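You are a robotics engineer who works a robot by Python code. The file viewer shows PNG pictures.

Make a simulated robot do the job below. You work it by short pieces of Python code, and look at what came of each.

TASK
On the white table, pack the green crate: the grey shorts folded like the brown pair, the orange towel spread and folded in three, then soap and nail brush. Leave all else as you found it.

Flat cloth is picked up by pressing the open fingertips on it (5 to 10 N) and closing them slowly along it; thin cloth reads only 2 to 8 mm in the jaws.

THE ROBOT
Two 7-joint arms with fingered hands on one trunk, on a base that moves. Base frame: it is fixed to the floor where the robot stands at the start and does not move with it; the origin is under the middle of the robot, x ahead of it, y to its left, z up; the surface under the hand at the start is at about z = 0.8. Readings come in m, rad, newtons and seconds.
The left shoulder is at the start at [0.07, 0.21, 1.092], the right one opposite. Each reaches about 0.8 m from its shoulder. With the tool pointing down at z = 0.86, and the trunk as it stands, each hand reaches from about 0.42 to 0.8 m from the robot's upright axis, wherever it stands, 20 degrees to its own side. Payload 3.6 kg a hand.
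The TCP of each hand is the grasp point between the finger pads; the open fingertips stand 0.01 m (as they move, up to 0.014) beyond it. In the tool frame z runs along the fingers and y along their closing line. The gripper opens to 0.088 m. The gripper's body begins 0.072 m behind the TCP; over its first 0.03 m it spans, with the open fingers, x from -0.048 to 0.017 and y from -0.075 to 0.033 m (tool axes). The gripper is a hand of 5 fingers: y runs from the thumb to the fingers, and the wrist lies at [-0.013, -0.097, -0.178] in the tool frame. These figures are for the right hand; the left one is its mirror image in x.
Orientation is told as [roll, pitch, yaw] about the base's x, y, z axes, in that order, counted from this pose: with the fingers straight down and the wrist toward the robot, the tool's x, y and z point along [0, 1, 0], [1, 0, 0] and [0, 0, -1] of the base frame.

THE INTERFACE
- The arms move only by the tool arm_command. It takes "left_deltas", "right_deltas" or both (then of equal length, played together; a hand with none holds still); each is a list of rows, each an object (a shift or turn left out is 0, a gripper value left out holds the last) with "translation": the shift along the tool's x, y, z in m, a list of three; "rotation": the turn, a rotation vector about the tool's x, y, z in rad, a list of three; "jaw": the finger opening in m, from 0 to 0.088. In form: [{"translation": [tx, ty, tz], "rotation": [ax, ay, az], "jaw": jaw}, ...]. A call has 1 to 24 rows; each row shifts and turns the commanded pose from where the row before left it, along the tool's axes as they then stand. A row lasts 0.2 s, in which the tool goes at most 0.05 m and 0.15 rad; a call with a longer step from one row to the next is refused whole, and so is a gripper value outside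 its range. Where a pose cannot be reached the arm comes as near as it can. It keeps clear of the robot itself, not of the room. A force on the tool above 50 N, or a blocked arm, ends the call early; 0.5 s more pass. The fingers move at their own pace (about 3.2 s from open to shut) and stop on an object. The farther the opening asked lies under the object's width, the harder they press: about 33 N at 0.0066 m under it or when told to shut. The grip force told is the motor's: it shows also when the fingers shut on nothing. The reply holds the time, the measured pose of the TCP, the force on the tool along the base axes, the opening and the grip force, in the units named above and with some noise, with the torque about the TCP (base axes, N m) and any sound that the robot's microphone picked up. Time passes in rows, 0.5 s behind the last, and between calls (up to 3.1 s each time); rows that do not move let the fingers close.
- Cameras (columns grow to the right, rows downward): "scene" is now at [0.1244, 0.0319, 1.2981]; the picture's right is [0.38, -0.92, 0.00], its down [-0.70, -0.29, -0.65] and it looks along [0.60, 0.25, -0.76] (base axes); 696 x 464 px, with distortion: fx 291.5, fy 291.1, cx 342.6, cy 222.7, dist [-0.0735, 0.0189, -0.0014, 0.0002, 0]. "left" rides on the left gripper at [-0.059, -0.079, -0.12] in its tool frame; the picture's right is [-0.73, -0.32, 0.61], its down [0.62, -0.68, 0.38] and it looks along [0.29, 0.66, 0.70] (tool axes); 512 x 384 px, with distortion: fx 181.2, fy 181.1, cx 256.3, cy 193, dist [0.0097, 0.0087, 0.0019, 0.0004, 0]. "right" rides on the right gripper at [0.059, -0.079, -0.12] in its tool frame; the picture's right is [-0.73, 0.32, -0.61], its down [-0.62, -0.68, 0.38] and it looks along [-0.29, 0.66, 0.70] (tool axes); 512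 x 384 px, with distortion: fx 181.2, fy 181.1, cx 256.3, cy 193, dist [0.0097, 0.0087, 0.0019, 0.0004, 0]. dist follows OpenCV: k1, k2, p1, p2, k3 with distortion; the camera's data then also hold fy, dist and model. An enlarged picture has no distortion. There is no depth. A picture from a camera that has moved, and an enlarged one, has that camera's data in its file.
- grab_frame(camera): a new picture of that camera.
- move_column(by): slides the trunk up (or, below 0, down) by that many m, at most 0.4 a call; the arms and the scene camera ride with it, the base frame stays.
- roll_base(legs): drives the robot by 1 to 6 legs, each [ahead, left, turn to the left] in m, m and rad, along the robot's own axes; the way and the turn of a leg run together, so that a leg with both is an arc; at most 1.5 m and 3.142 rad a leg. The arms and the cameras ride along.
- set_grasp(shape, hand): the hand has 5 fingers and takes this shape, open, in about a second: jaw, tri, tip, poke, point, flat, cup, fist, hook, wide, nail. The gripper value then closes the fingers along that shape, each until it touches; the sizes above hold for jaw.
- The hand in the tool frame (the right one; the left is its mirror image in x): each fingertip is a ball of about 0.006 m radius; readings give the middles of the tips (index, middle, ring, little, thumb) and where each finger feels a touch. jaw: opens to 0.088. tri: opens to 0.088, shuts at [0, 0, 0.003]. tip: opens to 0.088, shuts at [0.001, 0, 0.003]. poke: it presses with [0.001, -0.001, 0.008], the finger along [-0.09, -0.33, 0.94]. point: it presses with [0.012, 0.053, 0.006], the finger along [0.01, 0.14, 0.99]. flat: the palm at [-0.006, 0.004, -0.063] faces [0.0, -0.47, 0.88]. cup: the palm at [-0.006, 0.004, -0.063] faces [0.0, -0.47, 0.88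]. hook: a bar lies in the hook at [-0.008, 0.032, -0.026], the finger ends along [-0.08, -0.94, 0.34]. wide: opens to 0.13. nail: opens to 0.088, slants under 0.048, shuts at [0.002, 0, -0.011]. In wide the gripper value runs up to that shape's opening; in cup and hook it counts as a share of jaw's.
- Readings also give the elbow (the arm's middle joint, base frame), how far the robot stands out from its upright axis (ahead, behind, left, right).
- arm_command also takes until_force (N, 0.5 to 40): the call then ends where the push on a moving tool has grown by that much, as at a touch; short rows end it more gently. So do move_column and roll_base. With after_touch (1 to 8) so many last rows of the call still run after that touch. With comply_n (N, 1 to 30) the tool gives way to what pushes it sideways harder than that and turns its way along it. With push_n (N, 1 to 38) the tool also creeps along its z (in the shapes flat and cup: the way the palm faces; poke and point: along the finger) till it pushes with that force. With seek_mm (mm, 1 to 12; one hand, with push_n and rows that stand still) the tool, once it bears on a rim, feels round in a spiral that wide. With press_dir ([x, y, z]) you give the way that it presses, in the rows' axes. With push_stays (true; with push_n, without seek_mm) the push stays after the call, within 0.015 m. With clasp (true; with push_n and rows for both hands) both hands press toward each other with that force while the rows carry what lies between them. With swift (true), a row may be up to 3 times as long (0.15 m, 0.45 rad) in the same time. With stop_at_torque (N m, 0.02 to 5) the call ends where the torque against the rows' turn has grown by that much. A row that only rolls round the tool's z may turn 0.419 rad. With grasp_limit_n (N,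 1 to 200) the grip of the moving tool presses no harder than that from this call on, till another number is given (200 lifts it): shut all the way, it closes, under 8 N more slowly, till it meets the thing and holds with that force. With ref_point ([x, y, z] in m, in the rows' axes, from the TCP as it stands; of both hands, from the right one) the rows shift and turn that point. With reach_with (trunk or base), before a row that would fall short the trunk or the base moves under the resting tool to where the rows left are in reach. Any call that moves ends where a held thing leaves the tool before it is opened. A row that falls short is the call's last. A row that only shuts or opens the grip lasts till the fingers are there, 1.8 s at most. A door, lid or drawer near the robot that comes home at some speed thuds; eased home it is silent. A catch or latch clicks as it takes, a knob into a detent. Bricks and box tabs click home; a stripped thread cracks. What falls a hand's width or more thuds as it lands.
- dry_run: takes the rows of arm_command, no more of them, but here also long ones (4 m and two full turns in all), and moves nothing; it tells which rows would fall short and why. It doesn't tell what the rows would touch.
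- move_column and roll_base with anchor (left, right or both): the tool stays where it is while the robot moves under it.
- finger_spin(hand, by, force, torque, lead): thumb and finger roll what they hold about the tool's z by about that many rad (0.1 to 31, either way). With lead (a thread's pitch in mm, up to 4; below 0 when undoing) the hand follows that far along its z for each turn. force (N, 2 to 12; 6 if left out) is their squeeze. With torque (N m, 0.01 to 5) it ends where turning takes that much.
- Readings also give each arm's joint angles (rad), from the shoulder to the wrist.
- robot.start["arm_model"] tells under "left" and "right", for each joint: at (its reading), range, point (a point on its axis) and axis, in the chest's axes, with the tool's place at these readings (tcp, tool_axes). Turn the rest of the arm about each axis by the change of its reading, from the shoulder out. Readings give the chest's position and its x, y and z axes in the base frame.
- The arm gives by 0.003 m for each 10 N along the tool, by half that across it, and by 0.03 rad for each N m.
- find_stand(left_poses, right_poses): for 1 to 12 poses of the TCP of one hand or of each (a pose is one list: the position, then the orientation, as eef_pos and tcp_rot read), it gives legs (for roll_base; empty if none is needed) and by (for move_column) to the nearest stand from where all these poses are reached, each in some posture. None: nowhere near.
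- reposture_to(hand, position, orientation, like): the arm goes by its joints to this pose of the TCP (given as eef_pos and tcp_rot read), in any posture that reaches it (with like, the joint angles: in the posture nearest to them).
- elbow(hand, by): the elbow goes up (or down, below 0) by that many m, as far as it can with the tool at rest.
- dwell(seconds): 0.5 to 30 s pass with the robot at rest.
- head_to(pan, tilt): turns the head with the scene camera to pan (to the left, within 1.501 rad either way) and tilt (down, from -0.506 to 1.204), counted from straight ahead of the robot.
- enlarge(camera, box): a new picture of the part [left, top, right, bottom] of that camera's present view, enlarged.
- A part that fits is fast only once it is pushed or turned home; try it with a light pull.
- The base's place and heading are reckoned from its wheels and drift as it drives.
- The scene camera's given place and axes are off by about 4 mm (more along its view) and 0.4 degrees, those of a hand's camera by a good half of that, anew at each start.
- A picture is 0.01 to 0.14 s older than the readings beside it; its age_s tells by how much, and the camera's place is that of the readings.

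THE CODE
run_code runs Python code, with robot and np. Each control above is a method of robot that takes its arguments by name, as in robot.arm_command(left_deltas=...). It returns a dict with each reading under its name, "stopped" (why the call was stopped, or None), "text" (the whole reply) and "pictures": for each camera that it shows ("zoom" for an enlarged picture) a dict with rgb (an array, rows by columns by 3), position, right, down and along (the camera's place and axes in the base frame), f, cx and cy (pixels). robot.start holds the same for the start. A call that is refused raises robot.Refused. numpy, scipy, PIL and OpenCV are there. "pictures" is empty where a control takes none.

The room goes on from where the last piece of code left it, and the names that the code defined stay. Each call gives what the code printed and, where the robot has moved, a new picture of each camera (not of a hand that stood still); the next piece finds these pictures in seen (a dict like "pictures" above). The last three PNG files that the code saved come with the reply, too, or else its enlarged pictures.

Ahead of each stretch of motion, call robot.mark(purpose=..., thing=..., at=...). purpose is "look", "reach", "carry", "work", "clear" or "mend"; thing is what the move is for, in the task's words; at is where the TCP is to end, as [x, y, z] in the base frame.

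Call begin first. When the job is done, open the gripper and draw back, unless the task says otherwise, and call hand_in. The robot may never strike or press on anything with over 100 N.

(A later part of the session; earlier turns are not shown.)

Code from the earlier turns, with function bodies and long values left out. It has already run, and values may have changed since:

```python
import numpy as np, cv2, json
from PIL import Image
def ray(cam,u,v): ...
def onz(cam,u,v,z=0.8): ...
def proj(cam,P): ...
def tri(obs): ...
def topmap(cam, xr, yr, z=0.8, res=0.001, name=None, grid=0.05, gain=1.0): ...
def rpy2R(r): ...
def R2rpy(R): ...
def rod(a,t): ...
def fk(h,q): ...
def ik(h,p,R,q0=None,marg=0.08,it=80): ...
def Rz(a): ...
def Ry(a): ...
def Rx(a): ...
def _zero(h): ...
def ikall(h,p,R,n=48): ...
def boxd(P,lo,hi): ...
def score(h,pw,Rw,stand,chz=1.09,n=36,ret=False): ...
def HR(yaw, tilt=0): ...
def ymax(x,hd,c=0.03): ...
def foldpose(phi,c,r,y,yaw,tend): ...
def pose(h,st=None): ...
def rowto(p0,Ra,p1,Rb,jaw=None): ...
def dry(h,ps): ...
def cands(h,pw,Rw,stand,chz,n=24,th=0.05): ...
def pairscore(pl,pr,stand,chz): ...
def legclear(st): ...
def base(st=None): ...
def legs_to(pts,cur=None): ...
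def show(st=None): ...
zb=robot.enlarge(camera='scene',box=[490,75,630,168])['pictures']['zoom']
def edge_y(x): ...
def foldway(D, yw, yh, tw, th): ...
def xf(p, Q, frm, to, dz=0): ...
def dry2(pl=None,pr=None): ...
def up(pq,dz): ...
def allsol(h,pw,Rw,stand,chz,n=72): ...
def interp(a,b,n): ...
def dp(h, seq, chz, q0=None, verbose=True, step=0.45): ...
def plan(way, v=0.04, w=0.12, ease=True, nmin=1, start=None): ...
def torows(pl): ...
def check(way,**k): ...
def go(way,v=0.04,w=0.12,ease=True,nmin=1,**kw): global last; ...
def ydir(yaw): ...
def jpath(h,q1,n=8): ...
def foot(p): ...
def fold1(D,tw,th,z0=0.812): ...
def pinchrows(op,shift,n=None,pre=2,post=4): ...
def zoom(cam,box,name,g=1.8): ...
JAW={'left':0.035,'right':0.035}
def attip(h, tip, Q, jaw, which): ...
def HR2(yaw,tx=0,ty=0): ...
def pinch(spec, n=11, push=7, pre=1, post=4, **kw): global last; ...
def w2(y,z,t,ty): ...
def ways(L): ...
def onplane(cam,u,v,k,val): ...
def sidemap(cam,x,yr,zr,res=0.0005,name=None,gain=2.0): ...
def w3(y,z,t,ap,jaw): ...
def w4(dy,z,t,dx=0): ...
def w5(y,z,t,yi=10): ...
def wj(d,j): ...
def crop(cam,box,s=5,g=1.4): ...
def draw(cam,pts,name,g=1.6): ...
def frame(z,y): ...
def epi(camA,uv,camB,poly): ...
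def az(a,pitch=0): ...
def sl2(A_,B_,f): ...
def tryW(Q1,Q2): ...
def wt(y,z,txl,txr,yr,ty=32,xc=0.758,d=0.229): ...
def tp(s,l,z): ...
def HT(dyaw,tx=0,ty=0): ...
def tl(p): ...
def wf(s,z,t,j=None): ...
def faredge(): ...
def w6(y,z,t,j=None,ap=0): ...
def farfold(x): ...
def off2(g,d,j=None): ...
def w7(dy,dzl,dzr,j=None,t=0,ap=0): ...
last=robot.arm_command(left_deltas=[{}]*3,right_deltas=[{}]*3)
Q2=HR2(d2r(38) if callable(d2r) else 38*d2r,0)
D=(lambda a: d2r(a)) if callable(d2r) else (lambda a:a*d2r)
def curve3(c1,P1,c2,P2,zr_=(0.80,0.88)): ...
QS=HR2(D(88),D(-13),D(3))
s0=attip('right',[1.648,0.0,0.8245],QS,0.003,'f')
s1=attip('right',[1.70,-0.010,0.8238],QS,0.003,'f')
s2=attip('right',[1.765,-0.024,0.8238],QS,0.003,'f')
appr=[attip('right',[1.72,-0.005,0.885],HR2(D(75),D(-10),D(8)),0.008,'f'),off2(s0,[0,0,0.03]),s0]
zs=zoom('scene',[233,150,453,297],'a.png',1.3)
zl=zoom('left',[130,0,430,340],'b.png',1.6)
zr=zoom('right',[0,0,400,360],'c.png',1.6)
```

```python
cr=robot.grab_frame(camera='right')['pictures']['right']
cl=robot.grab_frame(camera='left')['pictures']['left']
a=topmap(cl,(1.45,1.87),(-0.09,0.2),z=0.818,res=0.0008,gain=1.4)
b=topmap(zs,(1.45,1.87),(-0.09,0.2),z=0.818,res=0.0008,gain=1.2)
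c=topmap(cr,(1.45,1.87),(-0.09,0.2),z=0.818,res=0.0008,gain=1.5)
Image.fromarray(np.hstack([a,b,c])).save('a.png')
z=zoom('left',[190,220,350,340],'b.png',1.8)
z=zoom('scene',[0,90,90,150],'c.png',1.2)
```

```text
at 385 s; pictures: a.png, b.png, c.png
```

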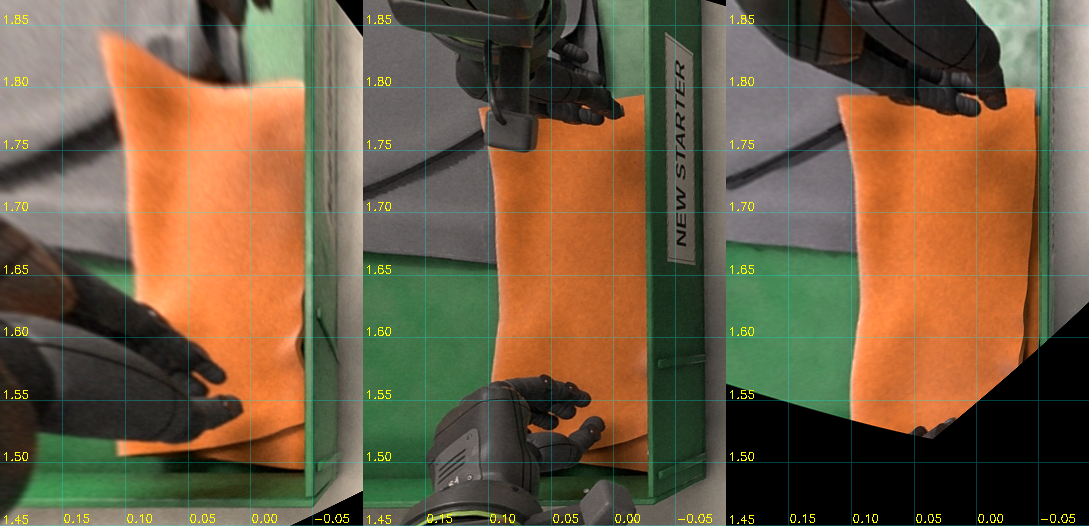

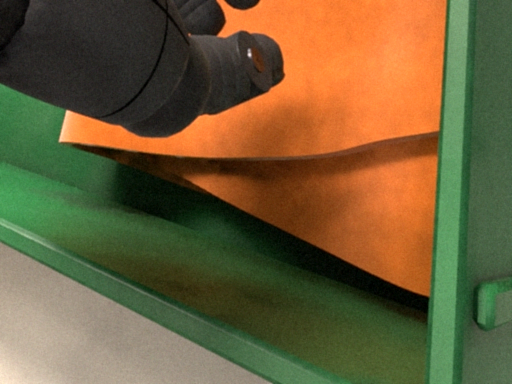

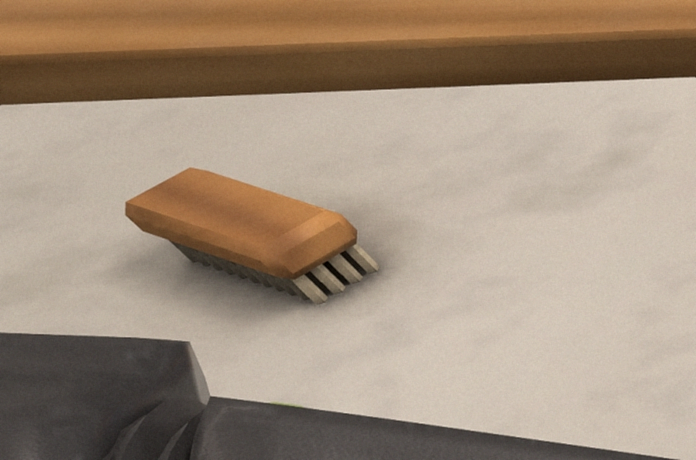

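```python
top=[onz(z,u,v,0.833) for u,v in [(126,205),(191,169),(352,222),(288,262)]]
print(np.round(top,3),np.mean(top,0))
print([onz(z,u,v,0.801).round(3) for u,v in [(320,302),(378,270),(187,260)]])
soap=np.array([0.455,0.45,0.815]);brush=np.array([0.665,0.50,0.825])
res=[]
for bx in (0.72,0.76,0.80):
  for by in (-0.25,-0.21,-0.18):
    for hd in (92,100,108,116):
      for chz in (1.144,1.10):
        st=(bx,by,D(hd))
        sl=min(score('left',soap+[0,0,dz],HR2(D(90),D(0)),st,chz,n=18) for dz in (0,0.12))
        sr=min(score('right',brush+[0,0,dz],HR2(D(65),D(0)),st,chz,n=18) for dz in (0,0.12))
        res.append((round(min(sl,sr),2),round(sl,2),round(sr,2),bx,by,hd,chz))
res.sort(reverse=True)
for r in res[:25]:print(r)
print([r for r in res if r[4]==-0.21][:5]);print([r for r in res if r[4]==-0.25][:5])
```

```text
[[0.641 0.51  0.833]
 [0.653 0.536 0.833]
 [0.746 0.49  0.833]
 [0.735 0.462 0.833]] [0.69392062 0.49930914 0.833     ]
[array([0.711, 0.48 , 0.801]), array([0.723, 0.503, 0.801]), array([0.633, 0.517, 0.801])]
(np.float64(0.23), np.float64(0.4), np.float64(0.23), 0.72, -0.21, 108, 1.144)
(np.float64(0.23), np.float64(0.31), np.float64(0.23), 0.76, -0.21, 108, 1.144)
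(np.float64(0.22), np.float64(0.58), np.float64(0.22), 0.72, -0.18, 108, 1.1)
(np.float64(0.22), np.float64(0.53), np.float64(0.22), 0.72, -0.21, 108, 1.1)
(np.float64(0.22), np.float64(0.51), np.float64(0.22), 0.72, -0.18, 100, 1.144)
(np.float64(0.21), np.float64(0.57), np.float64(0.21), 0.72, -0.18, 108, 1.144)
(np.float64(0.21), np.float64(0.53), np.float64(0.21), 0.76, -0.18, 108, 1.144)
(np.float64(0.19), np.float64(0.46), np.float64(0.19), 0.72, -0.21, 100, 1.1)
(np.float64(0.18), np.float64(0.46), np.float64(0.18), 0.76, -0.21, 108, 1.1)
(np.float64(0.17), np.float64(0.56), np.float64(0.17), 0.76, -0.18, 100, 1.144)
(np.float64(0.17), np.float64(0.45), np.float64(0.17), 0.72, -0.18, 100, 1.1)
(np.float64(0.16), np.float64(0.52), np.float64(0.16), 0.76, -0.18, 108, 1.1)
(np.float64(0.16), np.float64(0.5), np.float64(0.16), 0.76, -0.18, 100, 1.1)
(np.float64(0.15), np.float64(0.58), np.float64(0.15), 0.8, -0.18, 108, 1.144)
(np.float64(0.15), np.float64(0.32), np.float64(0.15), 0.8, -0.18, 116, 1.1)
(np.float64(0.15), np.float64(0.3), np.float64(0.15), 0.76, -0.18, 116, 1.144)
(np.float64(0.14), np.float64(0.45), np.float64(0.14), 0.76, -0.18, 116, 1.1)
(np.float64(0.12), np.float64(0.48), np.float64(0.12), 0.72, -0.18, 92, 1.1)
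(np.float64(0.1), np.float64(0.51), np.float64(0.1), 0.8, -0.18, 108, 1.1)
(np.float64(0.09), np.float64(0.38), np.float64(0.09), 0.72, -0.18, 116, 1.144)
(np.float64(0.07), np.float64(0.44), np.float64(0.07), 0.72, -0.18, 116, 1.1)
(np.float64(0.07), np.float64(0.07), np.float64(0.2), 0.8, -0.18, 116, 1.144)
(-1, np.float64(0.62), -1, 0.8, -0.18, 100, 1.144)
(-1, np.float64(0.62), -1, 0.76, -0.21, 92, 1.144)
(-1, np.float64(0.6), -1, 0.76, -0.18, 92, 1.144)
[(np.float64(0.23), np.float64(0.4), np.float64(0.23), 0.72, -0.21, 108, 1.144), (np.float64(0.23), np.float64(0.31), np.float64(0.23), 0.76, -0.21, 108, 1.144), (np.float64(0.22), np.float64(0.53), np.float64(0.22), 0.72, -0.21, 108, 1.1), (np.float64(0.19), np.float64(0.46), np.float64(0.19), 0.72, -0.21, 100, 1.1), (np.float64(0.18), np.float64(0.46), np.float64(0.18), 0.76, -0.21, 108, 1.1)]
[(-1, np.float64(0.58), -1, 0.72, -0.25, 92, 1.144), (-1, np.float64(0.57), -1, 0.8, -0.25, 92, 1.1), (-1, np.float64(0.56), -1, 0.76, -0.25, 92, 1.144), (-1, np.float64(0.56), -1, 0.76, -0.25, 92, 1.1), (-1, np.float64(0.52), -1, 0.72, -0.25, 92, 1.1)]
at 385 s; pictures: none, as the robot has not moved
```

```python
s=robot.grab_frame(camera='scene')['pictures']['scene']
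z=zoom('scene',[0,270,180,390],'a.png',1.6)
for u,v in [(2,308),(100,303),(300,291),(560,269)]:print(onz(s,u,v,0.801).round(3))
soap=np.array([0.47,0.46,0.815]);brush=np.array([0.68,0.51,0.82])
for st in [(0.77,-0.215,D(104)),(0.77,-0.215,D(100)),(0.75,-0.215,D(104)),(0.77,-0.2,D(104))]:
  for chz in (1.144,1.10):
    for tl in (0,8,14):
        QL=HR2(D(90),D(tl));QR=Rz(D(-25))@HR2(D(90),D(tl))
        print(np.round(st,2),chz,tl,[round(float(score('left',soap+[0,0,dz],QL,st,chz,n=18)),2) for dz in (0,0.1)],[round(float(score('right',brush+[0,0,dz],QR,st,chz,n=18)),2) for dz in (0,0.1)])
```

```text
[ 0.952 -0.114  0.801]
[ 1.153 -0.113  0.801]
[ 1.554 -0.109  0.801]
[ 2.102 -0.104  0.801]
[ 0.77 -0.22  1.82] 1.144 0 [0.33, 0.57] [-1.0, -1.0]
[ 0.77 -0.22  1.82] 1.144 8 [0.58, 0.73] [-1.0, 0.25]
[ 0.77 -0.22  1.82] 1.144 14 [0.69, 0.81] [-1.0, 0.22]
[ 0.77 -0.22  1.82] 1.1 0 [0.48, 0.52] [-1.0, 0.08]
[ 0.77 -0.22  1.82] 1.1 8 [0.69, 0.66] [0.14, 0.2]
[ 0.77 -0.22  1.82] 1.1 14 [0.73, 0.75] [0.26, 0.18]
[ 0.77 -0.22  1.75] 1.144 0 [0.53, 0.61] [-1.0, -1.0]
[ 0.77 -0.22  1.75] 1.144 8 [0.72, 0.73] [-1.0, -1.0]
[ 0.77 -0.22  1.75] 1.144 14 [0.79, 0.78] [-1.0, 0.14]
[ 0.77 -0.22  1.75] 1.1 0 [0.64, 0.54] [-1.0, -1.0]
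[ 0.77 -0.22  1.75] 1.1 8 [0.79, 0.67] [-1.0, -1.0]
[ 0.77 -0.22  1.75] 1.1 14 [0.77, 0.75] [-1.0, 0.19]
[ 0.75 -0.22  1.82] 1.144 0 [0.38, 0.57] [-1.0, 0.28]
[ 0.75 -0.22  1.82] 1.144 8 [0.61, 0.7] [0.14, 0.26]
[ 0.75 -0.22  1.82] 1.144 14 [0.72, 0.77] [0.27, 0.23]
[ 0.75 -0.22  1.82] 1.1 0 [0.51, 0.53] [0.14, 0.22]
[ 0.75 -0.22  1.82] 1.1 8 [0.72, 0.63] [0.33, 0.22]
[ 0.75 -0.22  1.82] 1.1 14 [0.72, 0.71] [0.29, 0.19]
[ 0.77 -0.2   1.82] 1.144 0 [0.53, 0.59] [-1.0, 0.24]
[ 0.77 -0.2   1.82] 1.144 8 [0.72, 0.71] [0.2, 0.22]
[ 0.77 -0.2   1.82] 1.144 14 [0.81, 0.79] [0.26, 0.18]
[ 0.77 -0.2   1.82] 1.1 0 [0.64, 0.52] [0.22, 0.19]
[ 0.77 -0.2   1.82] 1.1 8 [0.76, 0.65] [0.28, 0.18]
[ 0.77 -0.2   1.82] 1.1 14 [0.74, 0.73] [0.24, 0.14]
at 385 s; pictures: a.png
```

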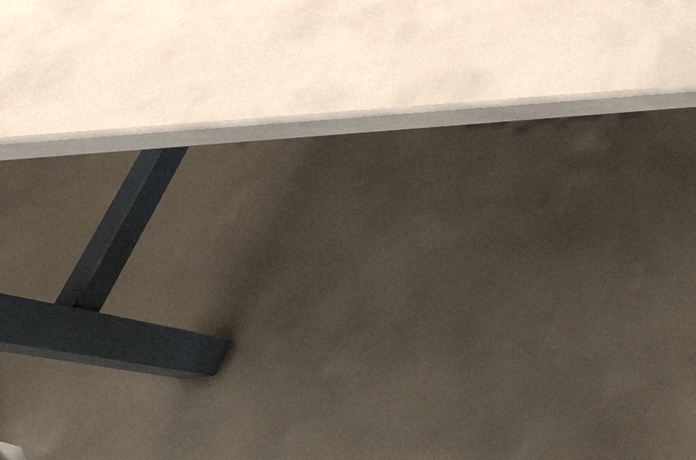

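```python
print(onz(z,215,375,0).round(3),onz(z,233,341,0).round(3))
ST=(0.755,-0.20,D(103))
B0=base();print(B0)
def rel(st,a,l,z_): return np.array([st[0],st[1],0])+Rz(st[2])@np.array([a,l,0])+[0,0,z_]
QL=HR2(D(90),D(8));QR=Rz(D(-20))@HR2(D(90),D(8))
cL=(rel(B0,0.53,0.19,0.96),Rz(B0[2]-ST[2])@QL,0.075)
cR=(rel(B0,0.53,-0.20,0.96),Rz(B0[2]-ST[2])@QR,0.06)
way={'left':[(np.array([1.535,0.015,0.915]),HR2(D(48),D(2)),0.02),cL],'right':[(np.array([1.78,-0.005,0.915]),HR2(D(82),D(-8)),0.015),cR]}
print(cL[0],cR[0]);check(way,v=0.03,w=0.1)
print(legs_to([ST]))
```

```text
[ 0.382 -0.082  0.   ] [ 0.384 -0.046  0.   ]
[ 1.6161 -0.4621  1.595 ]
[1.41332896 0.06314652 0.96      ] [1.80321473 0.07258503 0.96      ]
9 rows: every row is in reach
[[0.36849331383427725, 0.8229105348869215, 0.20268912955415974]]
at 385 s; pictures: scene
```

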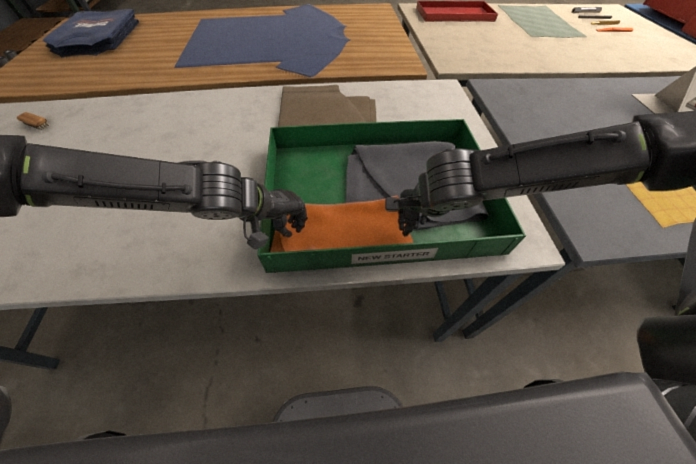

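```python
robot.mark(purpose='clear',thing='orange towel',at=cL[0].tolist())
go(way,v=0.03,w=0.1)
show()
zs=zoom('scene',[240,100,540,300],'a.png',1.3)
topmap(zs,(1.45,2.05),(-0.1,0.35),z=0.818,res=0.0008,gain=1.25,name='b.png');
```

```text
t 388.1 stopped None base [1.616, -0.4621, 1.595] chest [1.6173, -0.4589, 1.1437]
  left [1.413, 0.063, 0.9602] [-0.005, -0.141, 1.363] F [0.1, -0.4, 1.4] gap 0.0754 0.1 q [1.957, 1.019, -2.1, 2.117, 0.897, -0.841, 1.18]
  right [1.803, 0.0727, 0.9605] [-0.004, -0.136, 1.018] F [0.4, 0.0, -0.9] gap 0.0594 0.0 q [2.133, 0.621, -2.314, 2.068, 1.038, -1.34, 2.096]
  > left joints allow a turn about the tool's z of: [0.524, -2.094]
  > right joints allow a turn about the tool's z of: [1.047, -1.222]
at 388 s; pictures: scene, right, left, a.png, b.png
```

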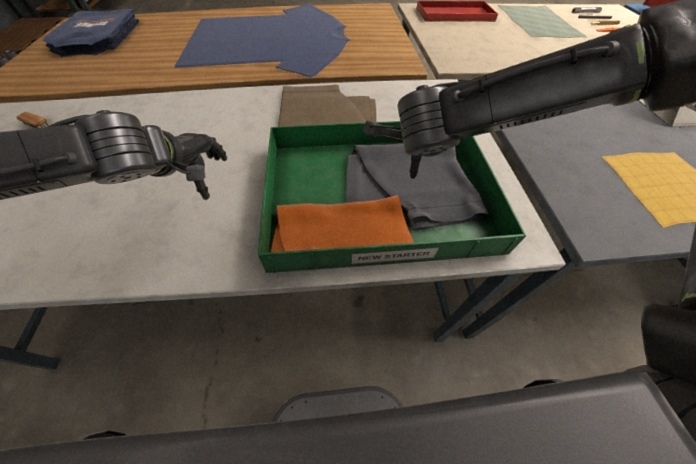

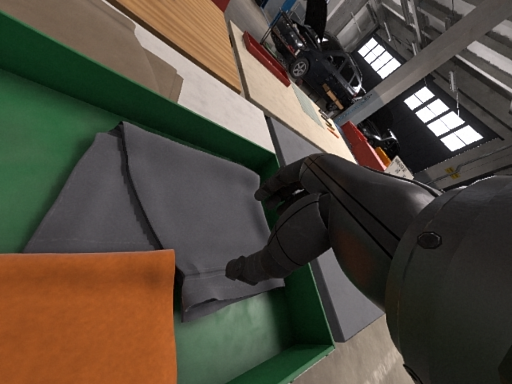

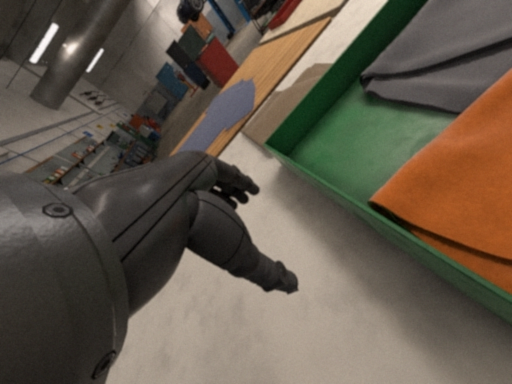

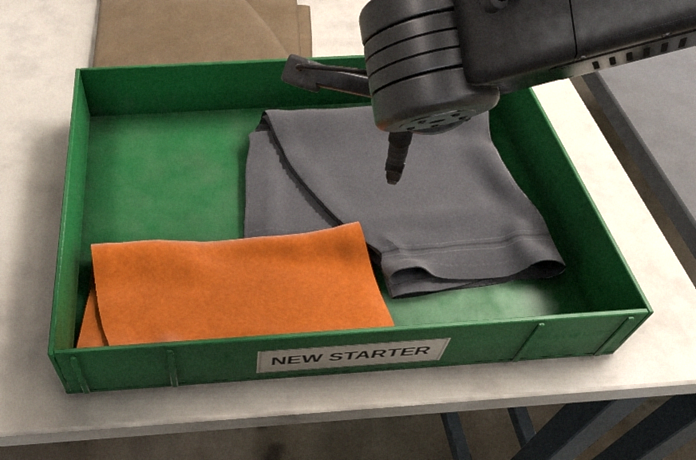

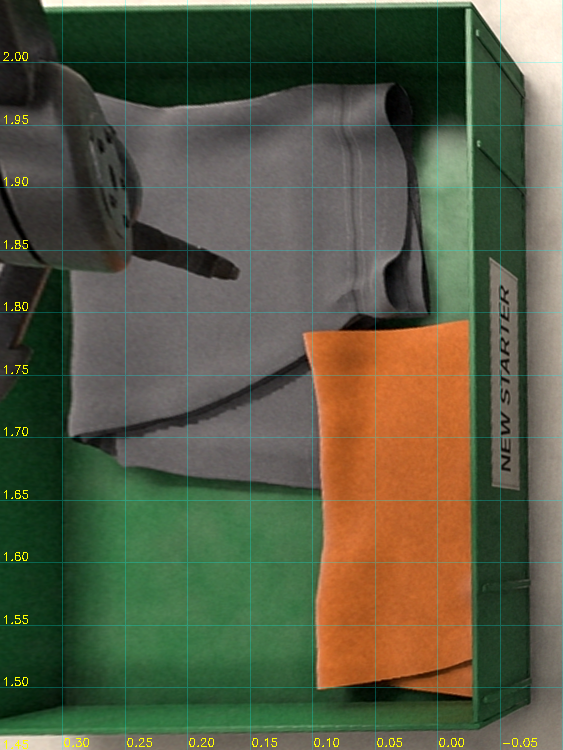

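```python
robot.mark(purpose='reach',thing='soap and nail brush',at=rel(ST,0.53,0.19,0.96).tolist())
last=robot.roll_base(legs=legs_to([ST]))
show()
s=robot.grab_frame(camera='scene')['pictures']['scene']
uv=proj(s,np.array([soap,brush]));print(uv)
for (u,v),n in zip(uv,('a.png','b.png')):
    globals()['z'+n[0]]=zoom('scene',[int(u-54),int(v-36),int(u+54),int(v+36)],n,1.15)
```

```text
t 393.2 stopped None base [0.7779, -0.1976, 1.814] chest [0.7725, -0.1922, 1.1437]
  left [0.4623, 0.2752, 0.9598] [-0.005, -0.141, 1.576] F [-0.6, -0.3, 0.9] gap 0.0754 0.0 q [1.957, 1.018, -2.1, 2.114, 0.897, -0.841, 1.18]
  right [0.8415, 0.3666, 0.9603] [-0.005, -0.136, 1.231] F [0.1, 0.0, -0.7] gap 0.0594 0.0 q [2.133, 0.621, -2.314, 2.068, 1.038, -1.34, 2.096]
[[265.40115583 163.6118862 ]
 [347.45341988 156.81634926]]
at 393 s; pictures: scene, right, left, a.png, b.png
```

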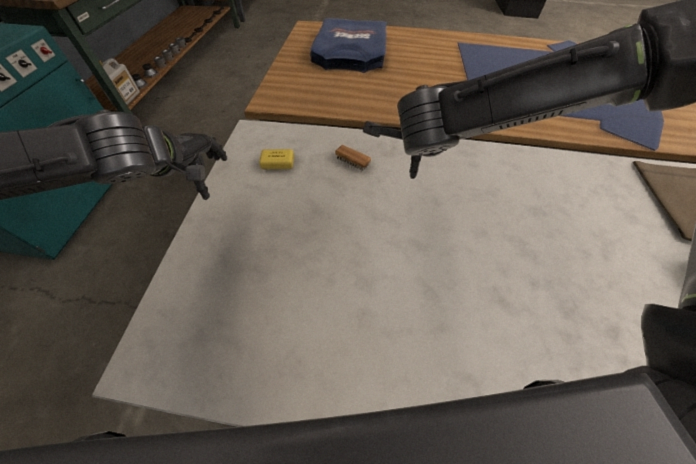

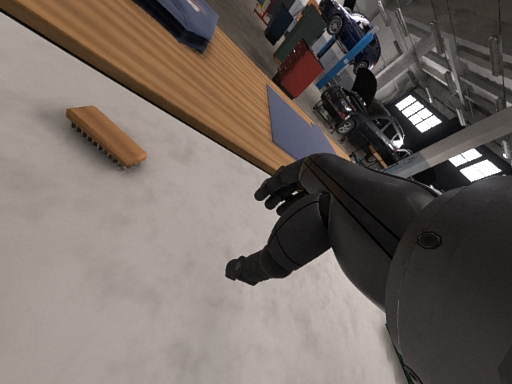

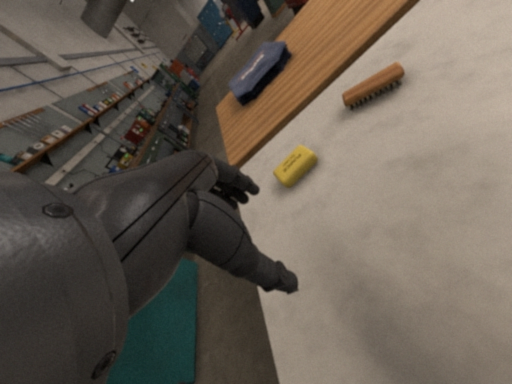

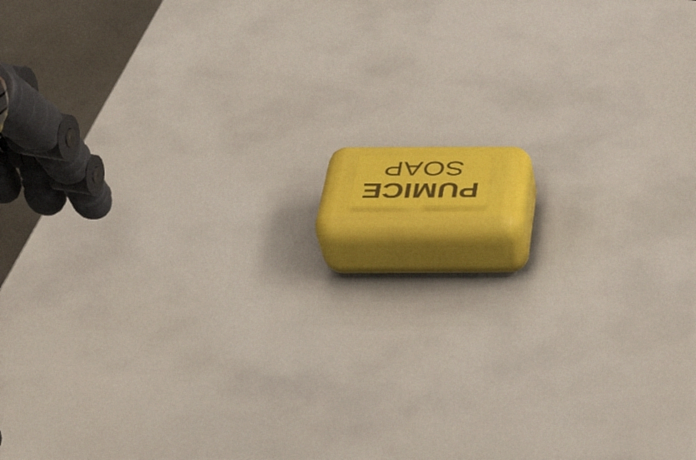

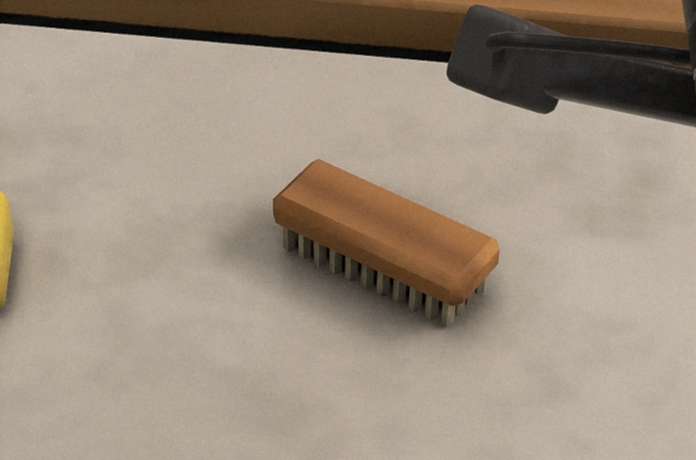

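```python
zl=zoom('left',[256,136,336,196],'c.png',1.6)
zr=zoom('right',[52,94,164,178],'d.png',1.5)
zl2=zoom('left',[330,52,418,118],'e.png',1.5)
```

```text
at 393 s; pictures: c.png, d.png, e.png
```

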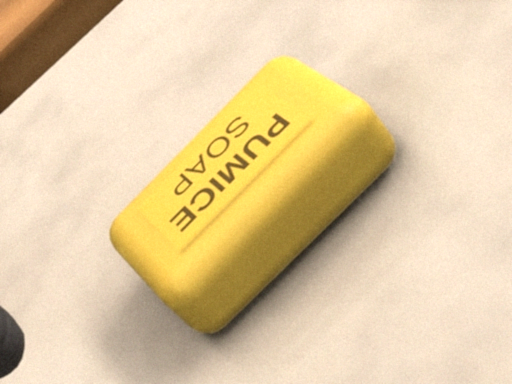

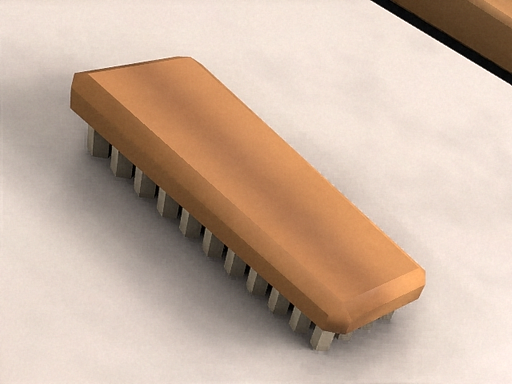

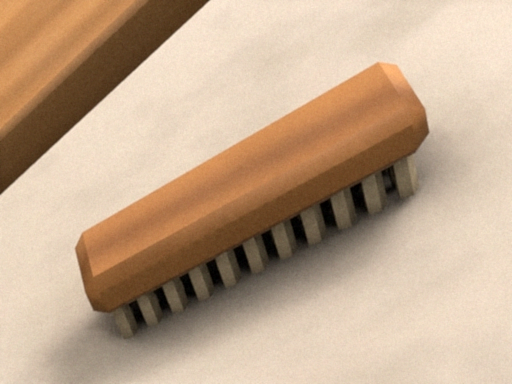

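```python
print('P',tri([(za,476,197),(zl,289,122)]));print('E',tri([(za,362,198),(zl,184,232)]))
print('brush near-left bristle',tri([(zb,290,250),(zr,96,156),(zl2,127,335)]))
print('brush near-right bristle',tri([(zb,448,325),(zr,320,349),(zl2,407,195)]))
print('brush far-left top',tri([(zb,317,160),(zr,191,57),(zl2,85,232)]))
print('brush far-right top',tri([(zb,494,237),(zr,419,268),(zl2,383,62)]))
print('brush near-right wood bottom',tri([(zb,452,304),(zr,338,334),(zl2,420,149)]))
print('brush near-left wood',tri([(zb,273,201),(zr,75,74),(zl2,87,293)]))
A=[topmap(c,(0.43,0.56),(0.42,0.53),z=0.833,res=0.00025,gain=g,grid=0.02) for c,g in ((za,1.2),(zl,1.5))]
Image.fromarray(np.hstack(A)).save('a.png')
A=[topmap(c,(0.625,0.755),(0.46,0.57),z=0.833,res=0.00025,gain=g,grid=0.02) for c,g in ((zb,1.2),(zr,1.5),(zl2,1.5))]
Image.fromarray(np.hstack(A)).save('b.png')
```

```text
P (array([0.52793038, 0.45684452, 0.84660391]), [0.0004, 0.0004])
E (array([0.48551889, 0.44460273, 0.85092684]), [0.0009, 0.0009])
brush near-left bristle (array([0.65817908, 0.52008161, 0.80160287]), [0.0055, 0.0041, 0.0017])
brush near-right bristle (array([0.7296634 , 0.48263399, 0.80320316]), [0.005, 0.0045, 0.0017])
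brush far-left top (array([0.6676689 , 0.54271865, 0.83243032]), [0.0065, 0.0052, 0.0026])
brush far-right top (array([0.74405299, 0.50262865, 0.83424829]), [0.0046, 0.0044, 0.0028])
brush near-right wood bottom (array([0.73192029, 0.47836038, 0.81884369]), [0.0061, 0.0056, 0.0026])
brush near-left wood (array([0.65172082, 0.52109473, 0.82711748]), [0.0061, 0.0046, 0.0025])
at 393 s; pictures: a.png, b.png
```

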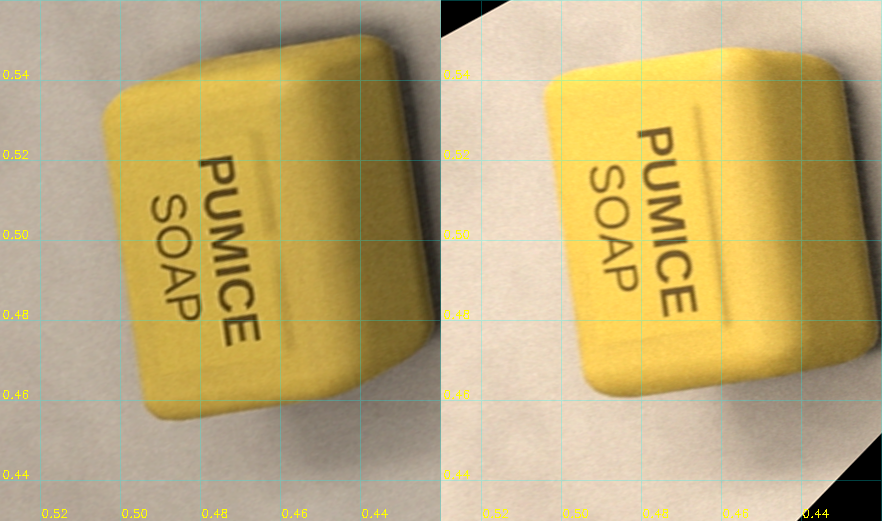

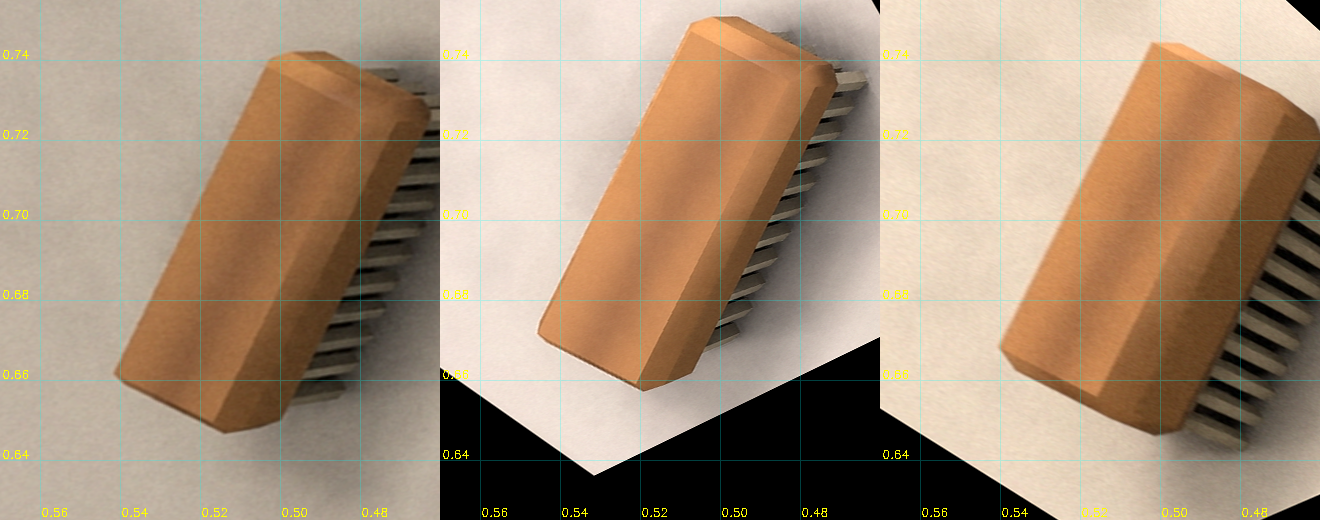

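```python
QL=Rz(D(8))@HR2(D(90),D(3));QR=Rz(D(-27))@HR2(D(90),D(5))
sp=np.array([0.503,0.476,0.819]);bp=np.array([0.704,0.511,0.825])
gS=(sp-QL[:,0]*0.003,QL,0.082);gB=(bp+QR[:,0]*0.003,QR,0.064)
way={'left':[off2(gS,[-0.005,-0.04,0.085]),off2(gS,[0,0,0.045])],'right':[off2(gB,[0.025,-0.03,0.085]),off2(gB,[0,0,0.045])]}
ok=check({'left':way['left']+[gS],'right':way['right']+[gB]},v=0.035)
if ok:
    robot.mark(purpose='reach',thing='soap and nail brush',at=gS[0].tolist())
    go(way,v=0.035);show()
    zl=zoom('left',[180,140,380,330],'a.png',1.5)
    zr=zoom('right',[130,140,330,330],'b.png',1.5)
```

```text
9 rows: every row is in reach
t 395.3 stopped None base [0.7778, -0.1976, 1.814] chest [0.7727, -0.1912, 1.1478]
  left [0.5063, 0.4767, 0.8647] [0.002, -0.049, 1.707] F [0.2, -0.3, 0.7] gap 0.0812 0.1 q [1.571, 0.271, -2.012, 0.967, 1.265, -0.67, 0.897]
  right [0.7011, 0.5125, 0.8703] [0.0, -0.084, 1.101] F [1.1, -0.2, 0.2] gap 0.0632 0.1 q [1.573, 0.012, -2.103, 0.773, 1.182, -1.189, 1.696]
  > left joints allow a turn about the tool's z of: [0.349, -0.698]
  > right joints allow a turn about the tool's z of: [0.175, -1.222]
at 395 s; pictures: scene, right, left, a.png, b.png
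```

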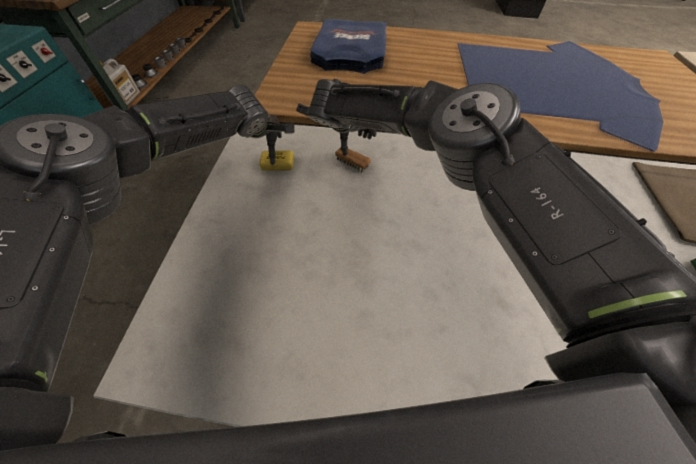

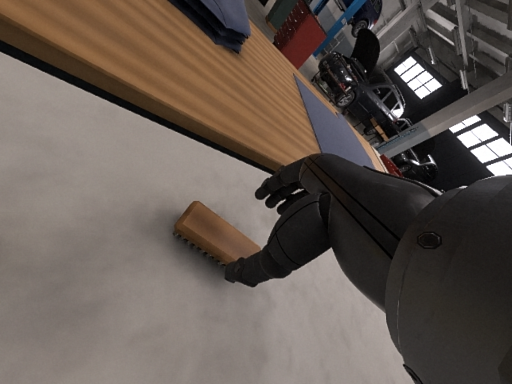

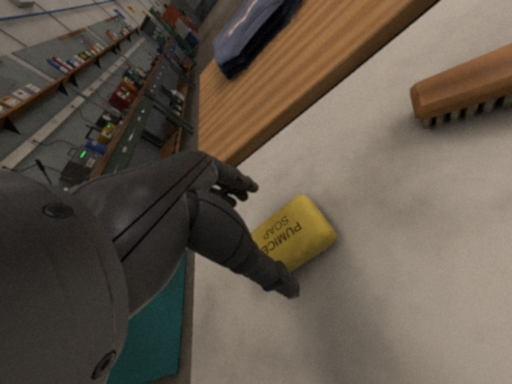

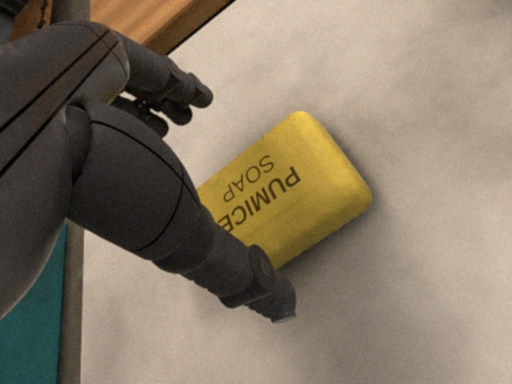

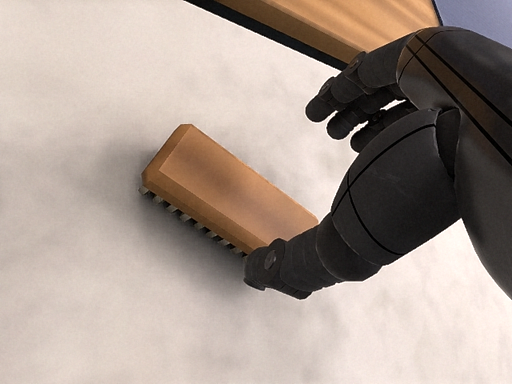

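```python
a=topmap(zl,(0.44,0.57),(0.42,0.53),z=0.831,res=0.00025,gain=1.5,grid=0.02)
b=topmap(zr,(0.64,0.77),(0.46,0.57),z=0.833,res=0.00025,gain=1.5,grid=0.02)
for im,g,xr,yr in ((a,gS,(0.44,0.57),(0.42,0.53)),(b,gB,(0.64,0.77),(0.46,0.57))):
    for sg in (-1,0,1):
        p=g[0]+g[1][:,1]*sg*g[2]/2
        cv2.circle(im,(int((yr[1]-p[1])/0.00025),int((xr[1]-p[0])/0.00025)),5,(255,0,0),-1)
Image.fromarray(np.hstack([a,b])).save('a.png')
```

```text
at 395 s; pictures: a.png
```

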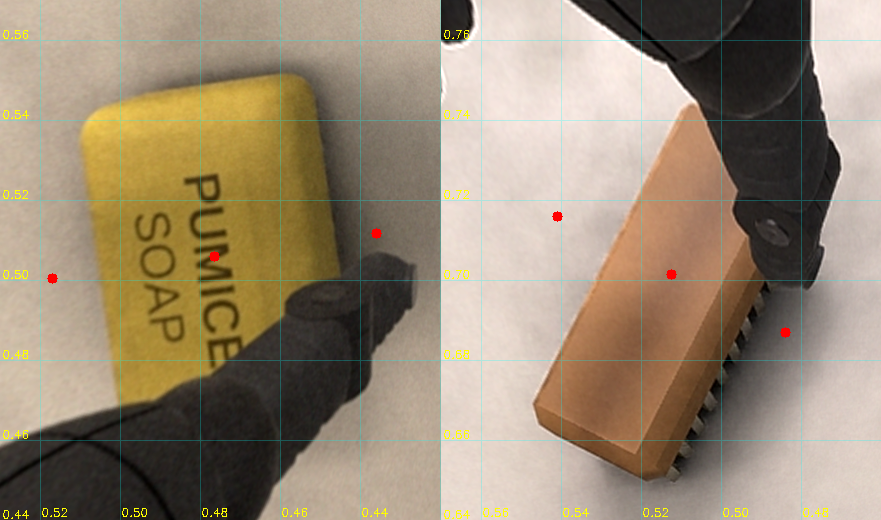

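```python
gS=off2(gS,[-0.001,0.004,0]);gB=off2(gB,[0.0005,0.001,0])
robot.mark(purpose='reach',thing='soap and nail brush',at=gS[0].tolist())
go({'left':[off2(gS,[0,0,0.022]),off2(gS,[0,0,0],0.076)],'right':[off2(gB,[0,0,0.022]),off2(gB,[0,0,0],0.058)]},v=0.016)
print(last['left_wrist_force'],last['right_wrist_force'],last['left_eef_pos'],last['right_eef_pos'])
if not last['stopped']:
    last=robot.arm_command(left_deltas=[{'jaw':0.0},{}],right_deltas=[{'jaw':0.0},{}],grasp_limit_n=14)
    JAW['left']=JAW['right']=0.0
show();print(last['left_fingertips'],last['right_fingertips'])
zl=zoom('left',[180,140,380,330],'a.png',1.5)
zr=zoom('right',[130,140,330,330],'b.png',1.5)
```

```text
[0.1, -0.6, 0.5] [0.4, 0.0, -0.6] [0.5055, 0.4801, 0.819] [0.702, 0.5136, 0.8246]
t 399.5 stopped None base [0.7778, -0.1975, 1.814] chest [0.7725, -0.1909, 1.1415]
  left [0.5054, 0.48, 0.8188] [-0.007, -0.058, 1.717] F [0.4, -0.5, 0.5] gap 0.0527 14.6 q [1.48, 0.229, -2.009, 0.866, 1.227, -0.606, 0.904]
  right [0.7024, 0.5136, 0.8254] [0.0, -0.086, 1.101] F [0.5, 0.3, 0.1] gap 0.0299 14.3 q [1.466, -0.017, -2.063, 0.665, 1.105, -1.148, 1.684]
  > left_mean force: [0.24, -0.49, 0.75]
  > left_touch: [[-0.0049, 0.0298, 0.0043], [0.009, 0.0281, 0.0031], [0.022, 0.0276, 0.0002], -, [-0.0011, -0.0265, 0.0028]]
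  > right_mean force: [0.59, -0.03, 0.02]
  > right_touch: [[0.0065, 0.0164, 0.0026], [-0.0095, 0.0159, 0.0028], [-0.0228, 0.016, 0.001], -, [0.0015, -0.0189, 0.0032]]
  > left joints allow a turn about the tool's z of: [0.175, -0.698]
  > right joints allow a turn about the tool's z of: [0.175, -1.047]
[[-0.0039, 0.0337, 0.0051], [0.0093, 0.0306, 0.0039], [0.0227, 0.0314, 0.0007], [0.0345, 0.0354, -0.0098], [-0.0016, -0.0285, 0.0026]] [[0.0052, 0.0198, 0.0028], [-0.0082, 0.0197, 0.0027], [-0.0238, 0.0185, 0.0013], [-0.0357, 0.0168, -0.0101], [0.0008, -0.0233, 0.0018]]
at 400 s; pictures: scene, right, left, a.png, b.png
```

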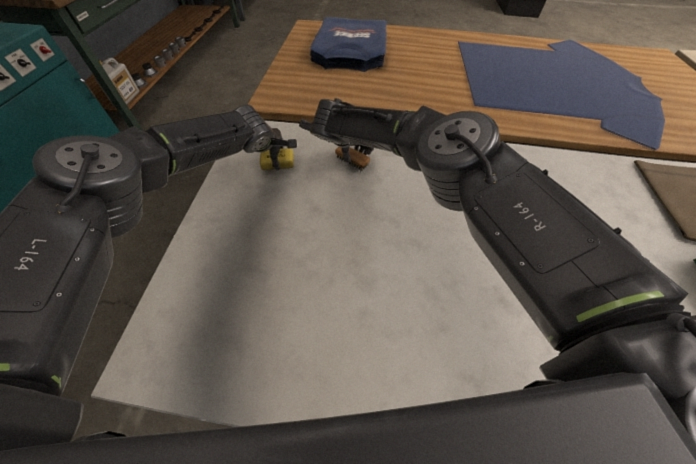

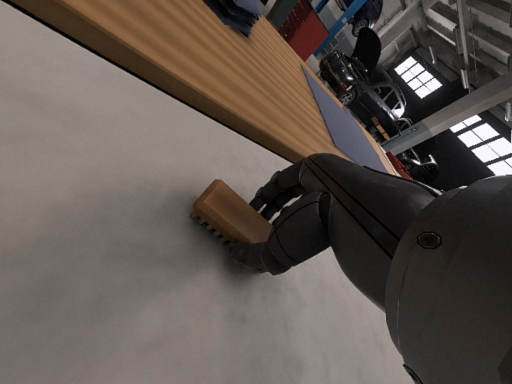

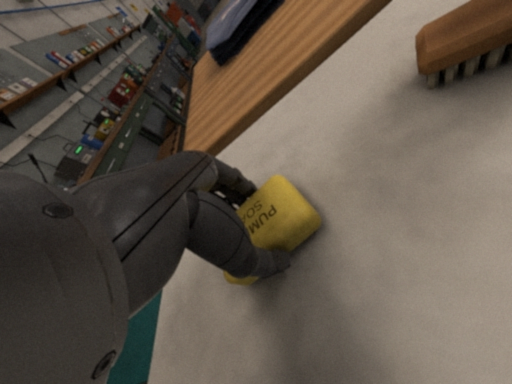

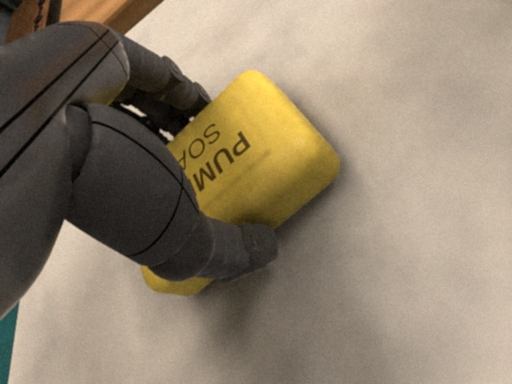

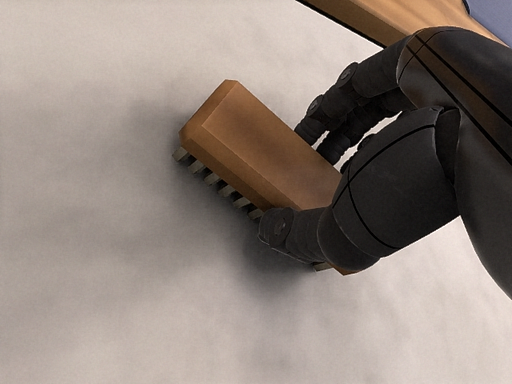

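```python
B1=base();ST2=(1.585,-0.35,D(90))
QLp=HR2(D(90),D(3));QRp=HR2(D(90),D(5))
for dz in (0,0.12):print(score('left',[1.578,0.243,0.823+dz],QLp,ST2,1.14),score('right',[1.58,0.155,0.829+dz],QRp,ST2,1.14))
cL=(rel(B1,0.58,0.16,0.945),Rz(B1[2]-ST2[2])@QLp,0.0);cR=(rel(B1,0.52,-0.18,0.945),Rz(B1[2]-ST2[2])@QRp,0.0)
way={'left':[off2(gS,[0,-0.003,0.035],0.0),cL],'right':[off2(gB,[0,-0.003,0.035],0.0),cR]}
if check(way,v=0.03,w=0.1):
    robot.mark(purpose='carry',thing='soap and nail brush',at=cL[0].tolist())
    go(way,v=0.03,w=0.1);show()
    zl=zoom('left',[180,140,380,330],'a.png',1.5)
    zr=zoom('right',[130,140,330,330],'b.png',1.5)
```

```text
0.4441684237952428 0.30062096648454295
0.389578730825638 0.3223655423110512
10 rows: every row is in reach
t 402.1 stopped None base [0.7778, -0.1975, 1.814] chest [0.773, -0.1914, 1.1412]
  left [0.4831, 0.3267, 0.946] [0.007, -0.047, 1.813] F [0.5, -0.6, -1.0] gap 0.0515 13.9 q [1.901, 0.738, -2.058, 1.881, 1.004, -1.009, 1.381]
  right [0.827, 0.3493, 0.9447] [-0.002, -0.094, 1.812] F [0.0, -0.1, -0.4] gap 0.0295 14.0 q [1.988, 0.904, -2.157, 2.171, 0.843, -1.056, 1.531]
  > left_touch: [[-0.0053, 0.0295, 0.004], [0.0089, 0.0279, 0.0029], [0.0226, 0.027, -0.0003], -, [-0.0001, -0.0266, 0.0016]]
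  > right_touch: [[0.0064, 0.0171, 0.0022], [-0.0098, 0.0159, 0.0022], [-0.0227, 0.0164, 0.0003], -, [0.0009, -0.0209, 0.0036]]
  > left joints allow a turn about the tool's z of: [2.094, -1.571]
  > right joints allow a turn about the tool's z of: [1.745, -0.698]
at 402 s; pictures: scene, right, left, a.png, b.png
```

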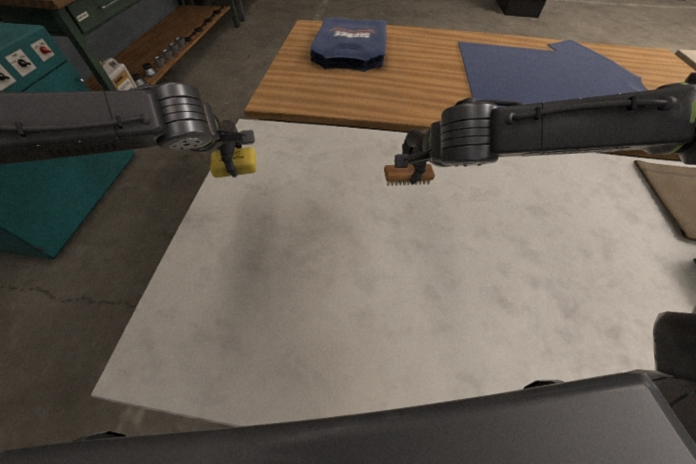

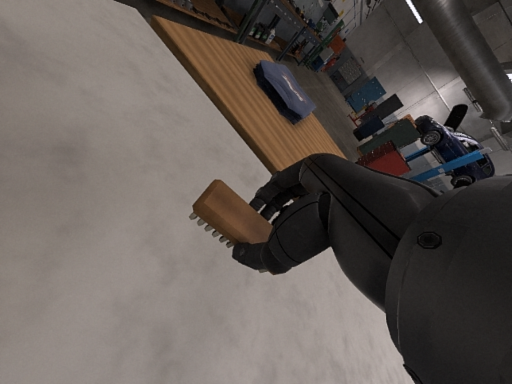

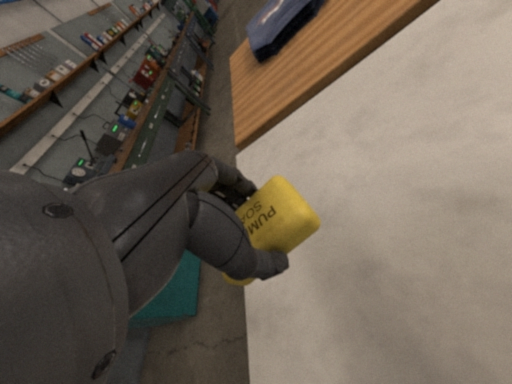

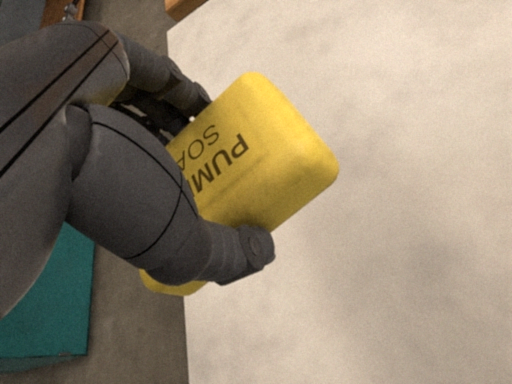

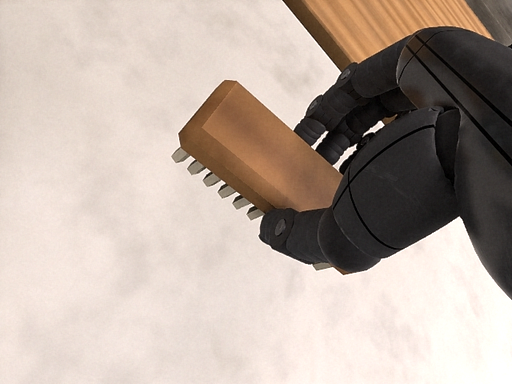

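```python
ST2=(1.595,-0.35,D(90))
robot.mark(purpose='carry',thing='soap and nail brush',at=rel(ST2,0.58,0.16,0.945).tolist())
last=robot.roll_base(legs=legs_to([ST2]))
show()
s=robot.grab_frame(camera='scene')['pictures']['scene']
u,v=proj(s,np.array([[1.6,0.17,0.81]]))[0]
zs=zoom('scene',[int(u-120),int(v-75),int(u+120),int(v+85)],'a.png',1.3)
a=topmap(zs,(1.44,1.80),(0.0,0.38),z=0.805,res=0.0007,gain=1.3)
b=topmap(zs,(1.44,1.80),(0.0,0.38),z=0.875,res=0.0007,gain=1.3)
Image.fromarray(np.hstack([a,b])).save('b.png')
```

```text
t 407.0 stopped None base [1.583, -0.3495, 1.557] chest [1.5848, -0.3494, 1.1412]
  left [1.4328, 0.2247, 0.9466] [0.007, -0.047, 1.562] F [-0.3, -0.2, -0.8] gap 0.0515 13.8 q [1.901, 0.738, -2.058, 1.88, 1.005, -1.009, 1.381]
  right [1.7714, 0.1604, 0.9447] [-0.002, -0.091, 1.559] F [0.3, -0.2, -0.6] gap 0.0286 13.7 q [1.988, 0.902, -2.157, 2.171, 0.848, -1.059, 1.531]
  > left_touch: [[-0.0052, 0.0299, 0.004], [0.0087, 0.0281, 0.0029], [0.023, 0.0261, 0.001], -, [-0.0004, -0.0259, 0.0019]]
  > right_touch: [[0.0048, 0.0168, 0.0025], [-0.0087, 0.0157, 0.0031], [-0.0226, 0.0152, -0.0005], -, [0.0001, -0.0195, 0.0029]]
at 407 s; pictures: scene, right, left, a.png, b.png
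```

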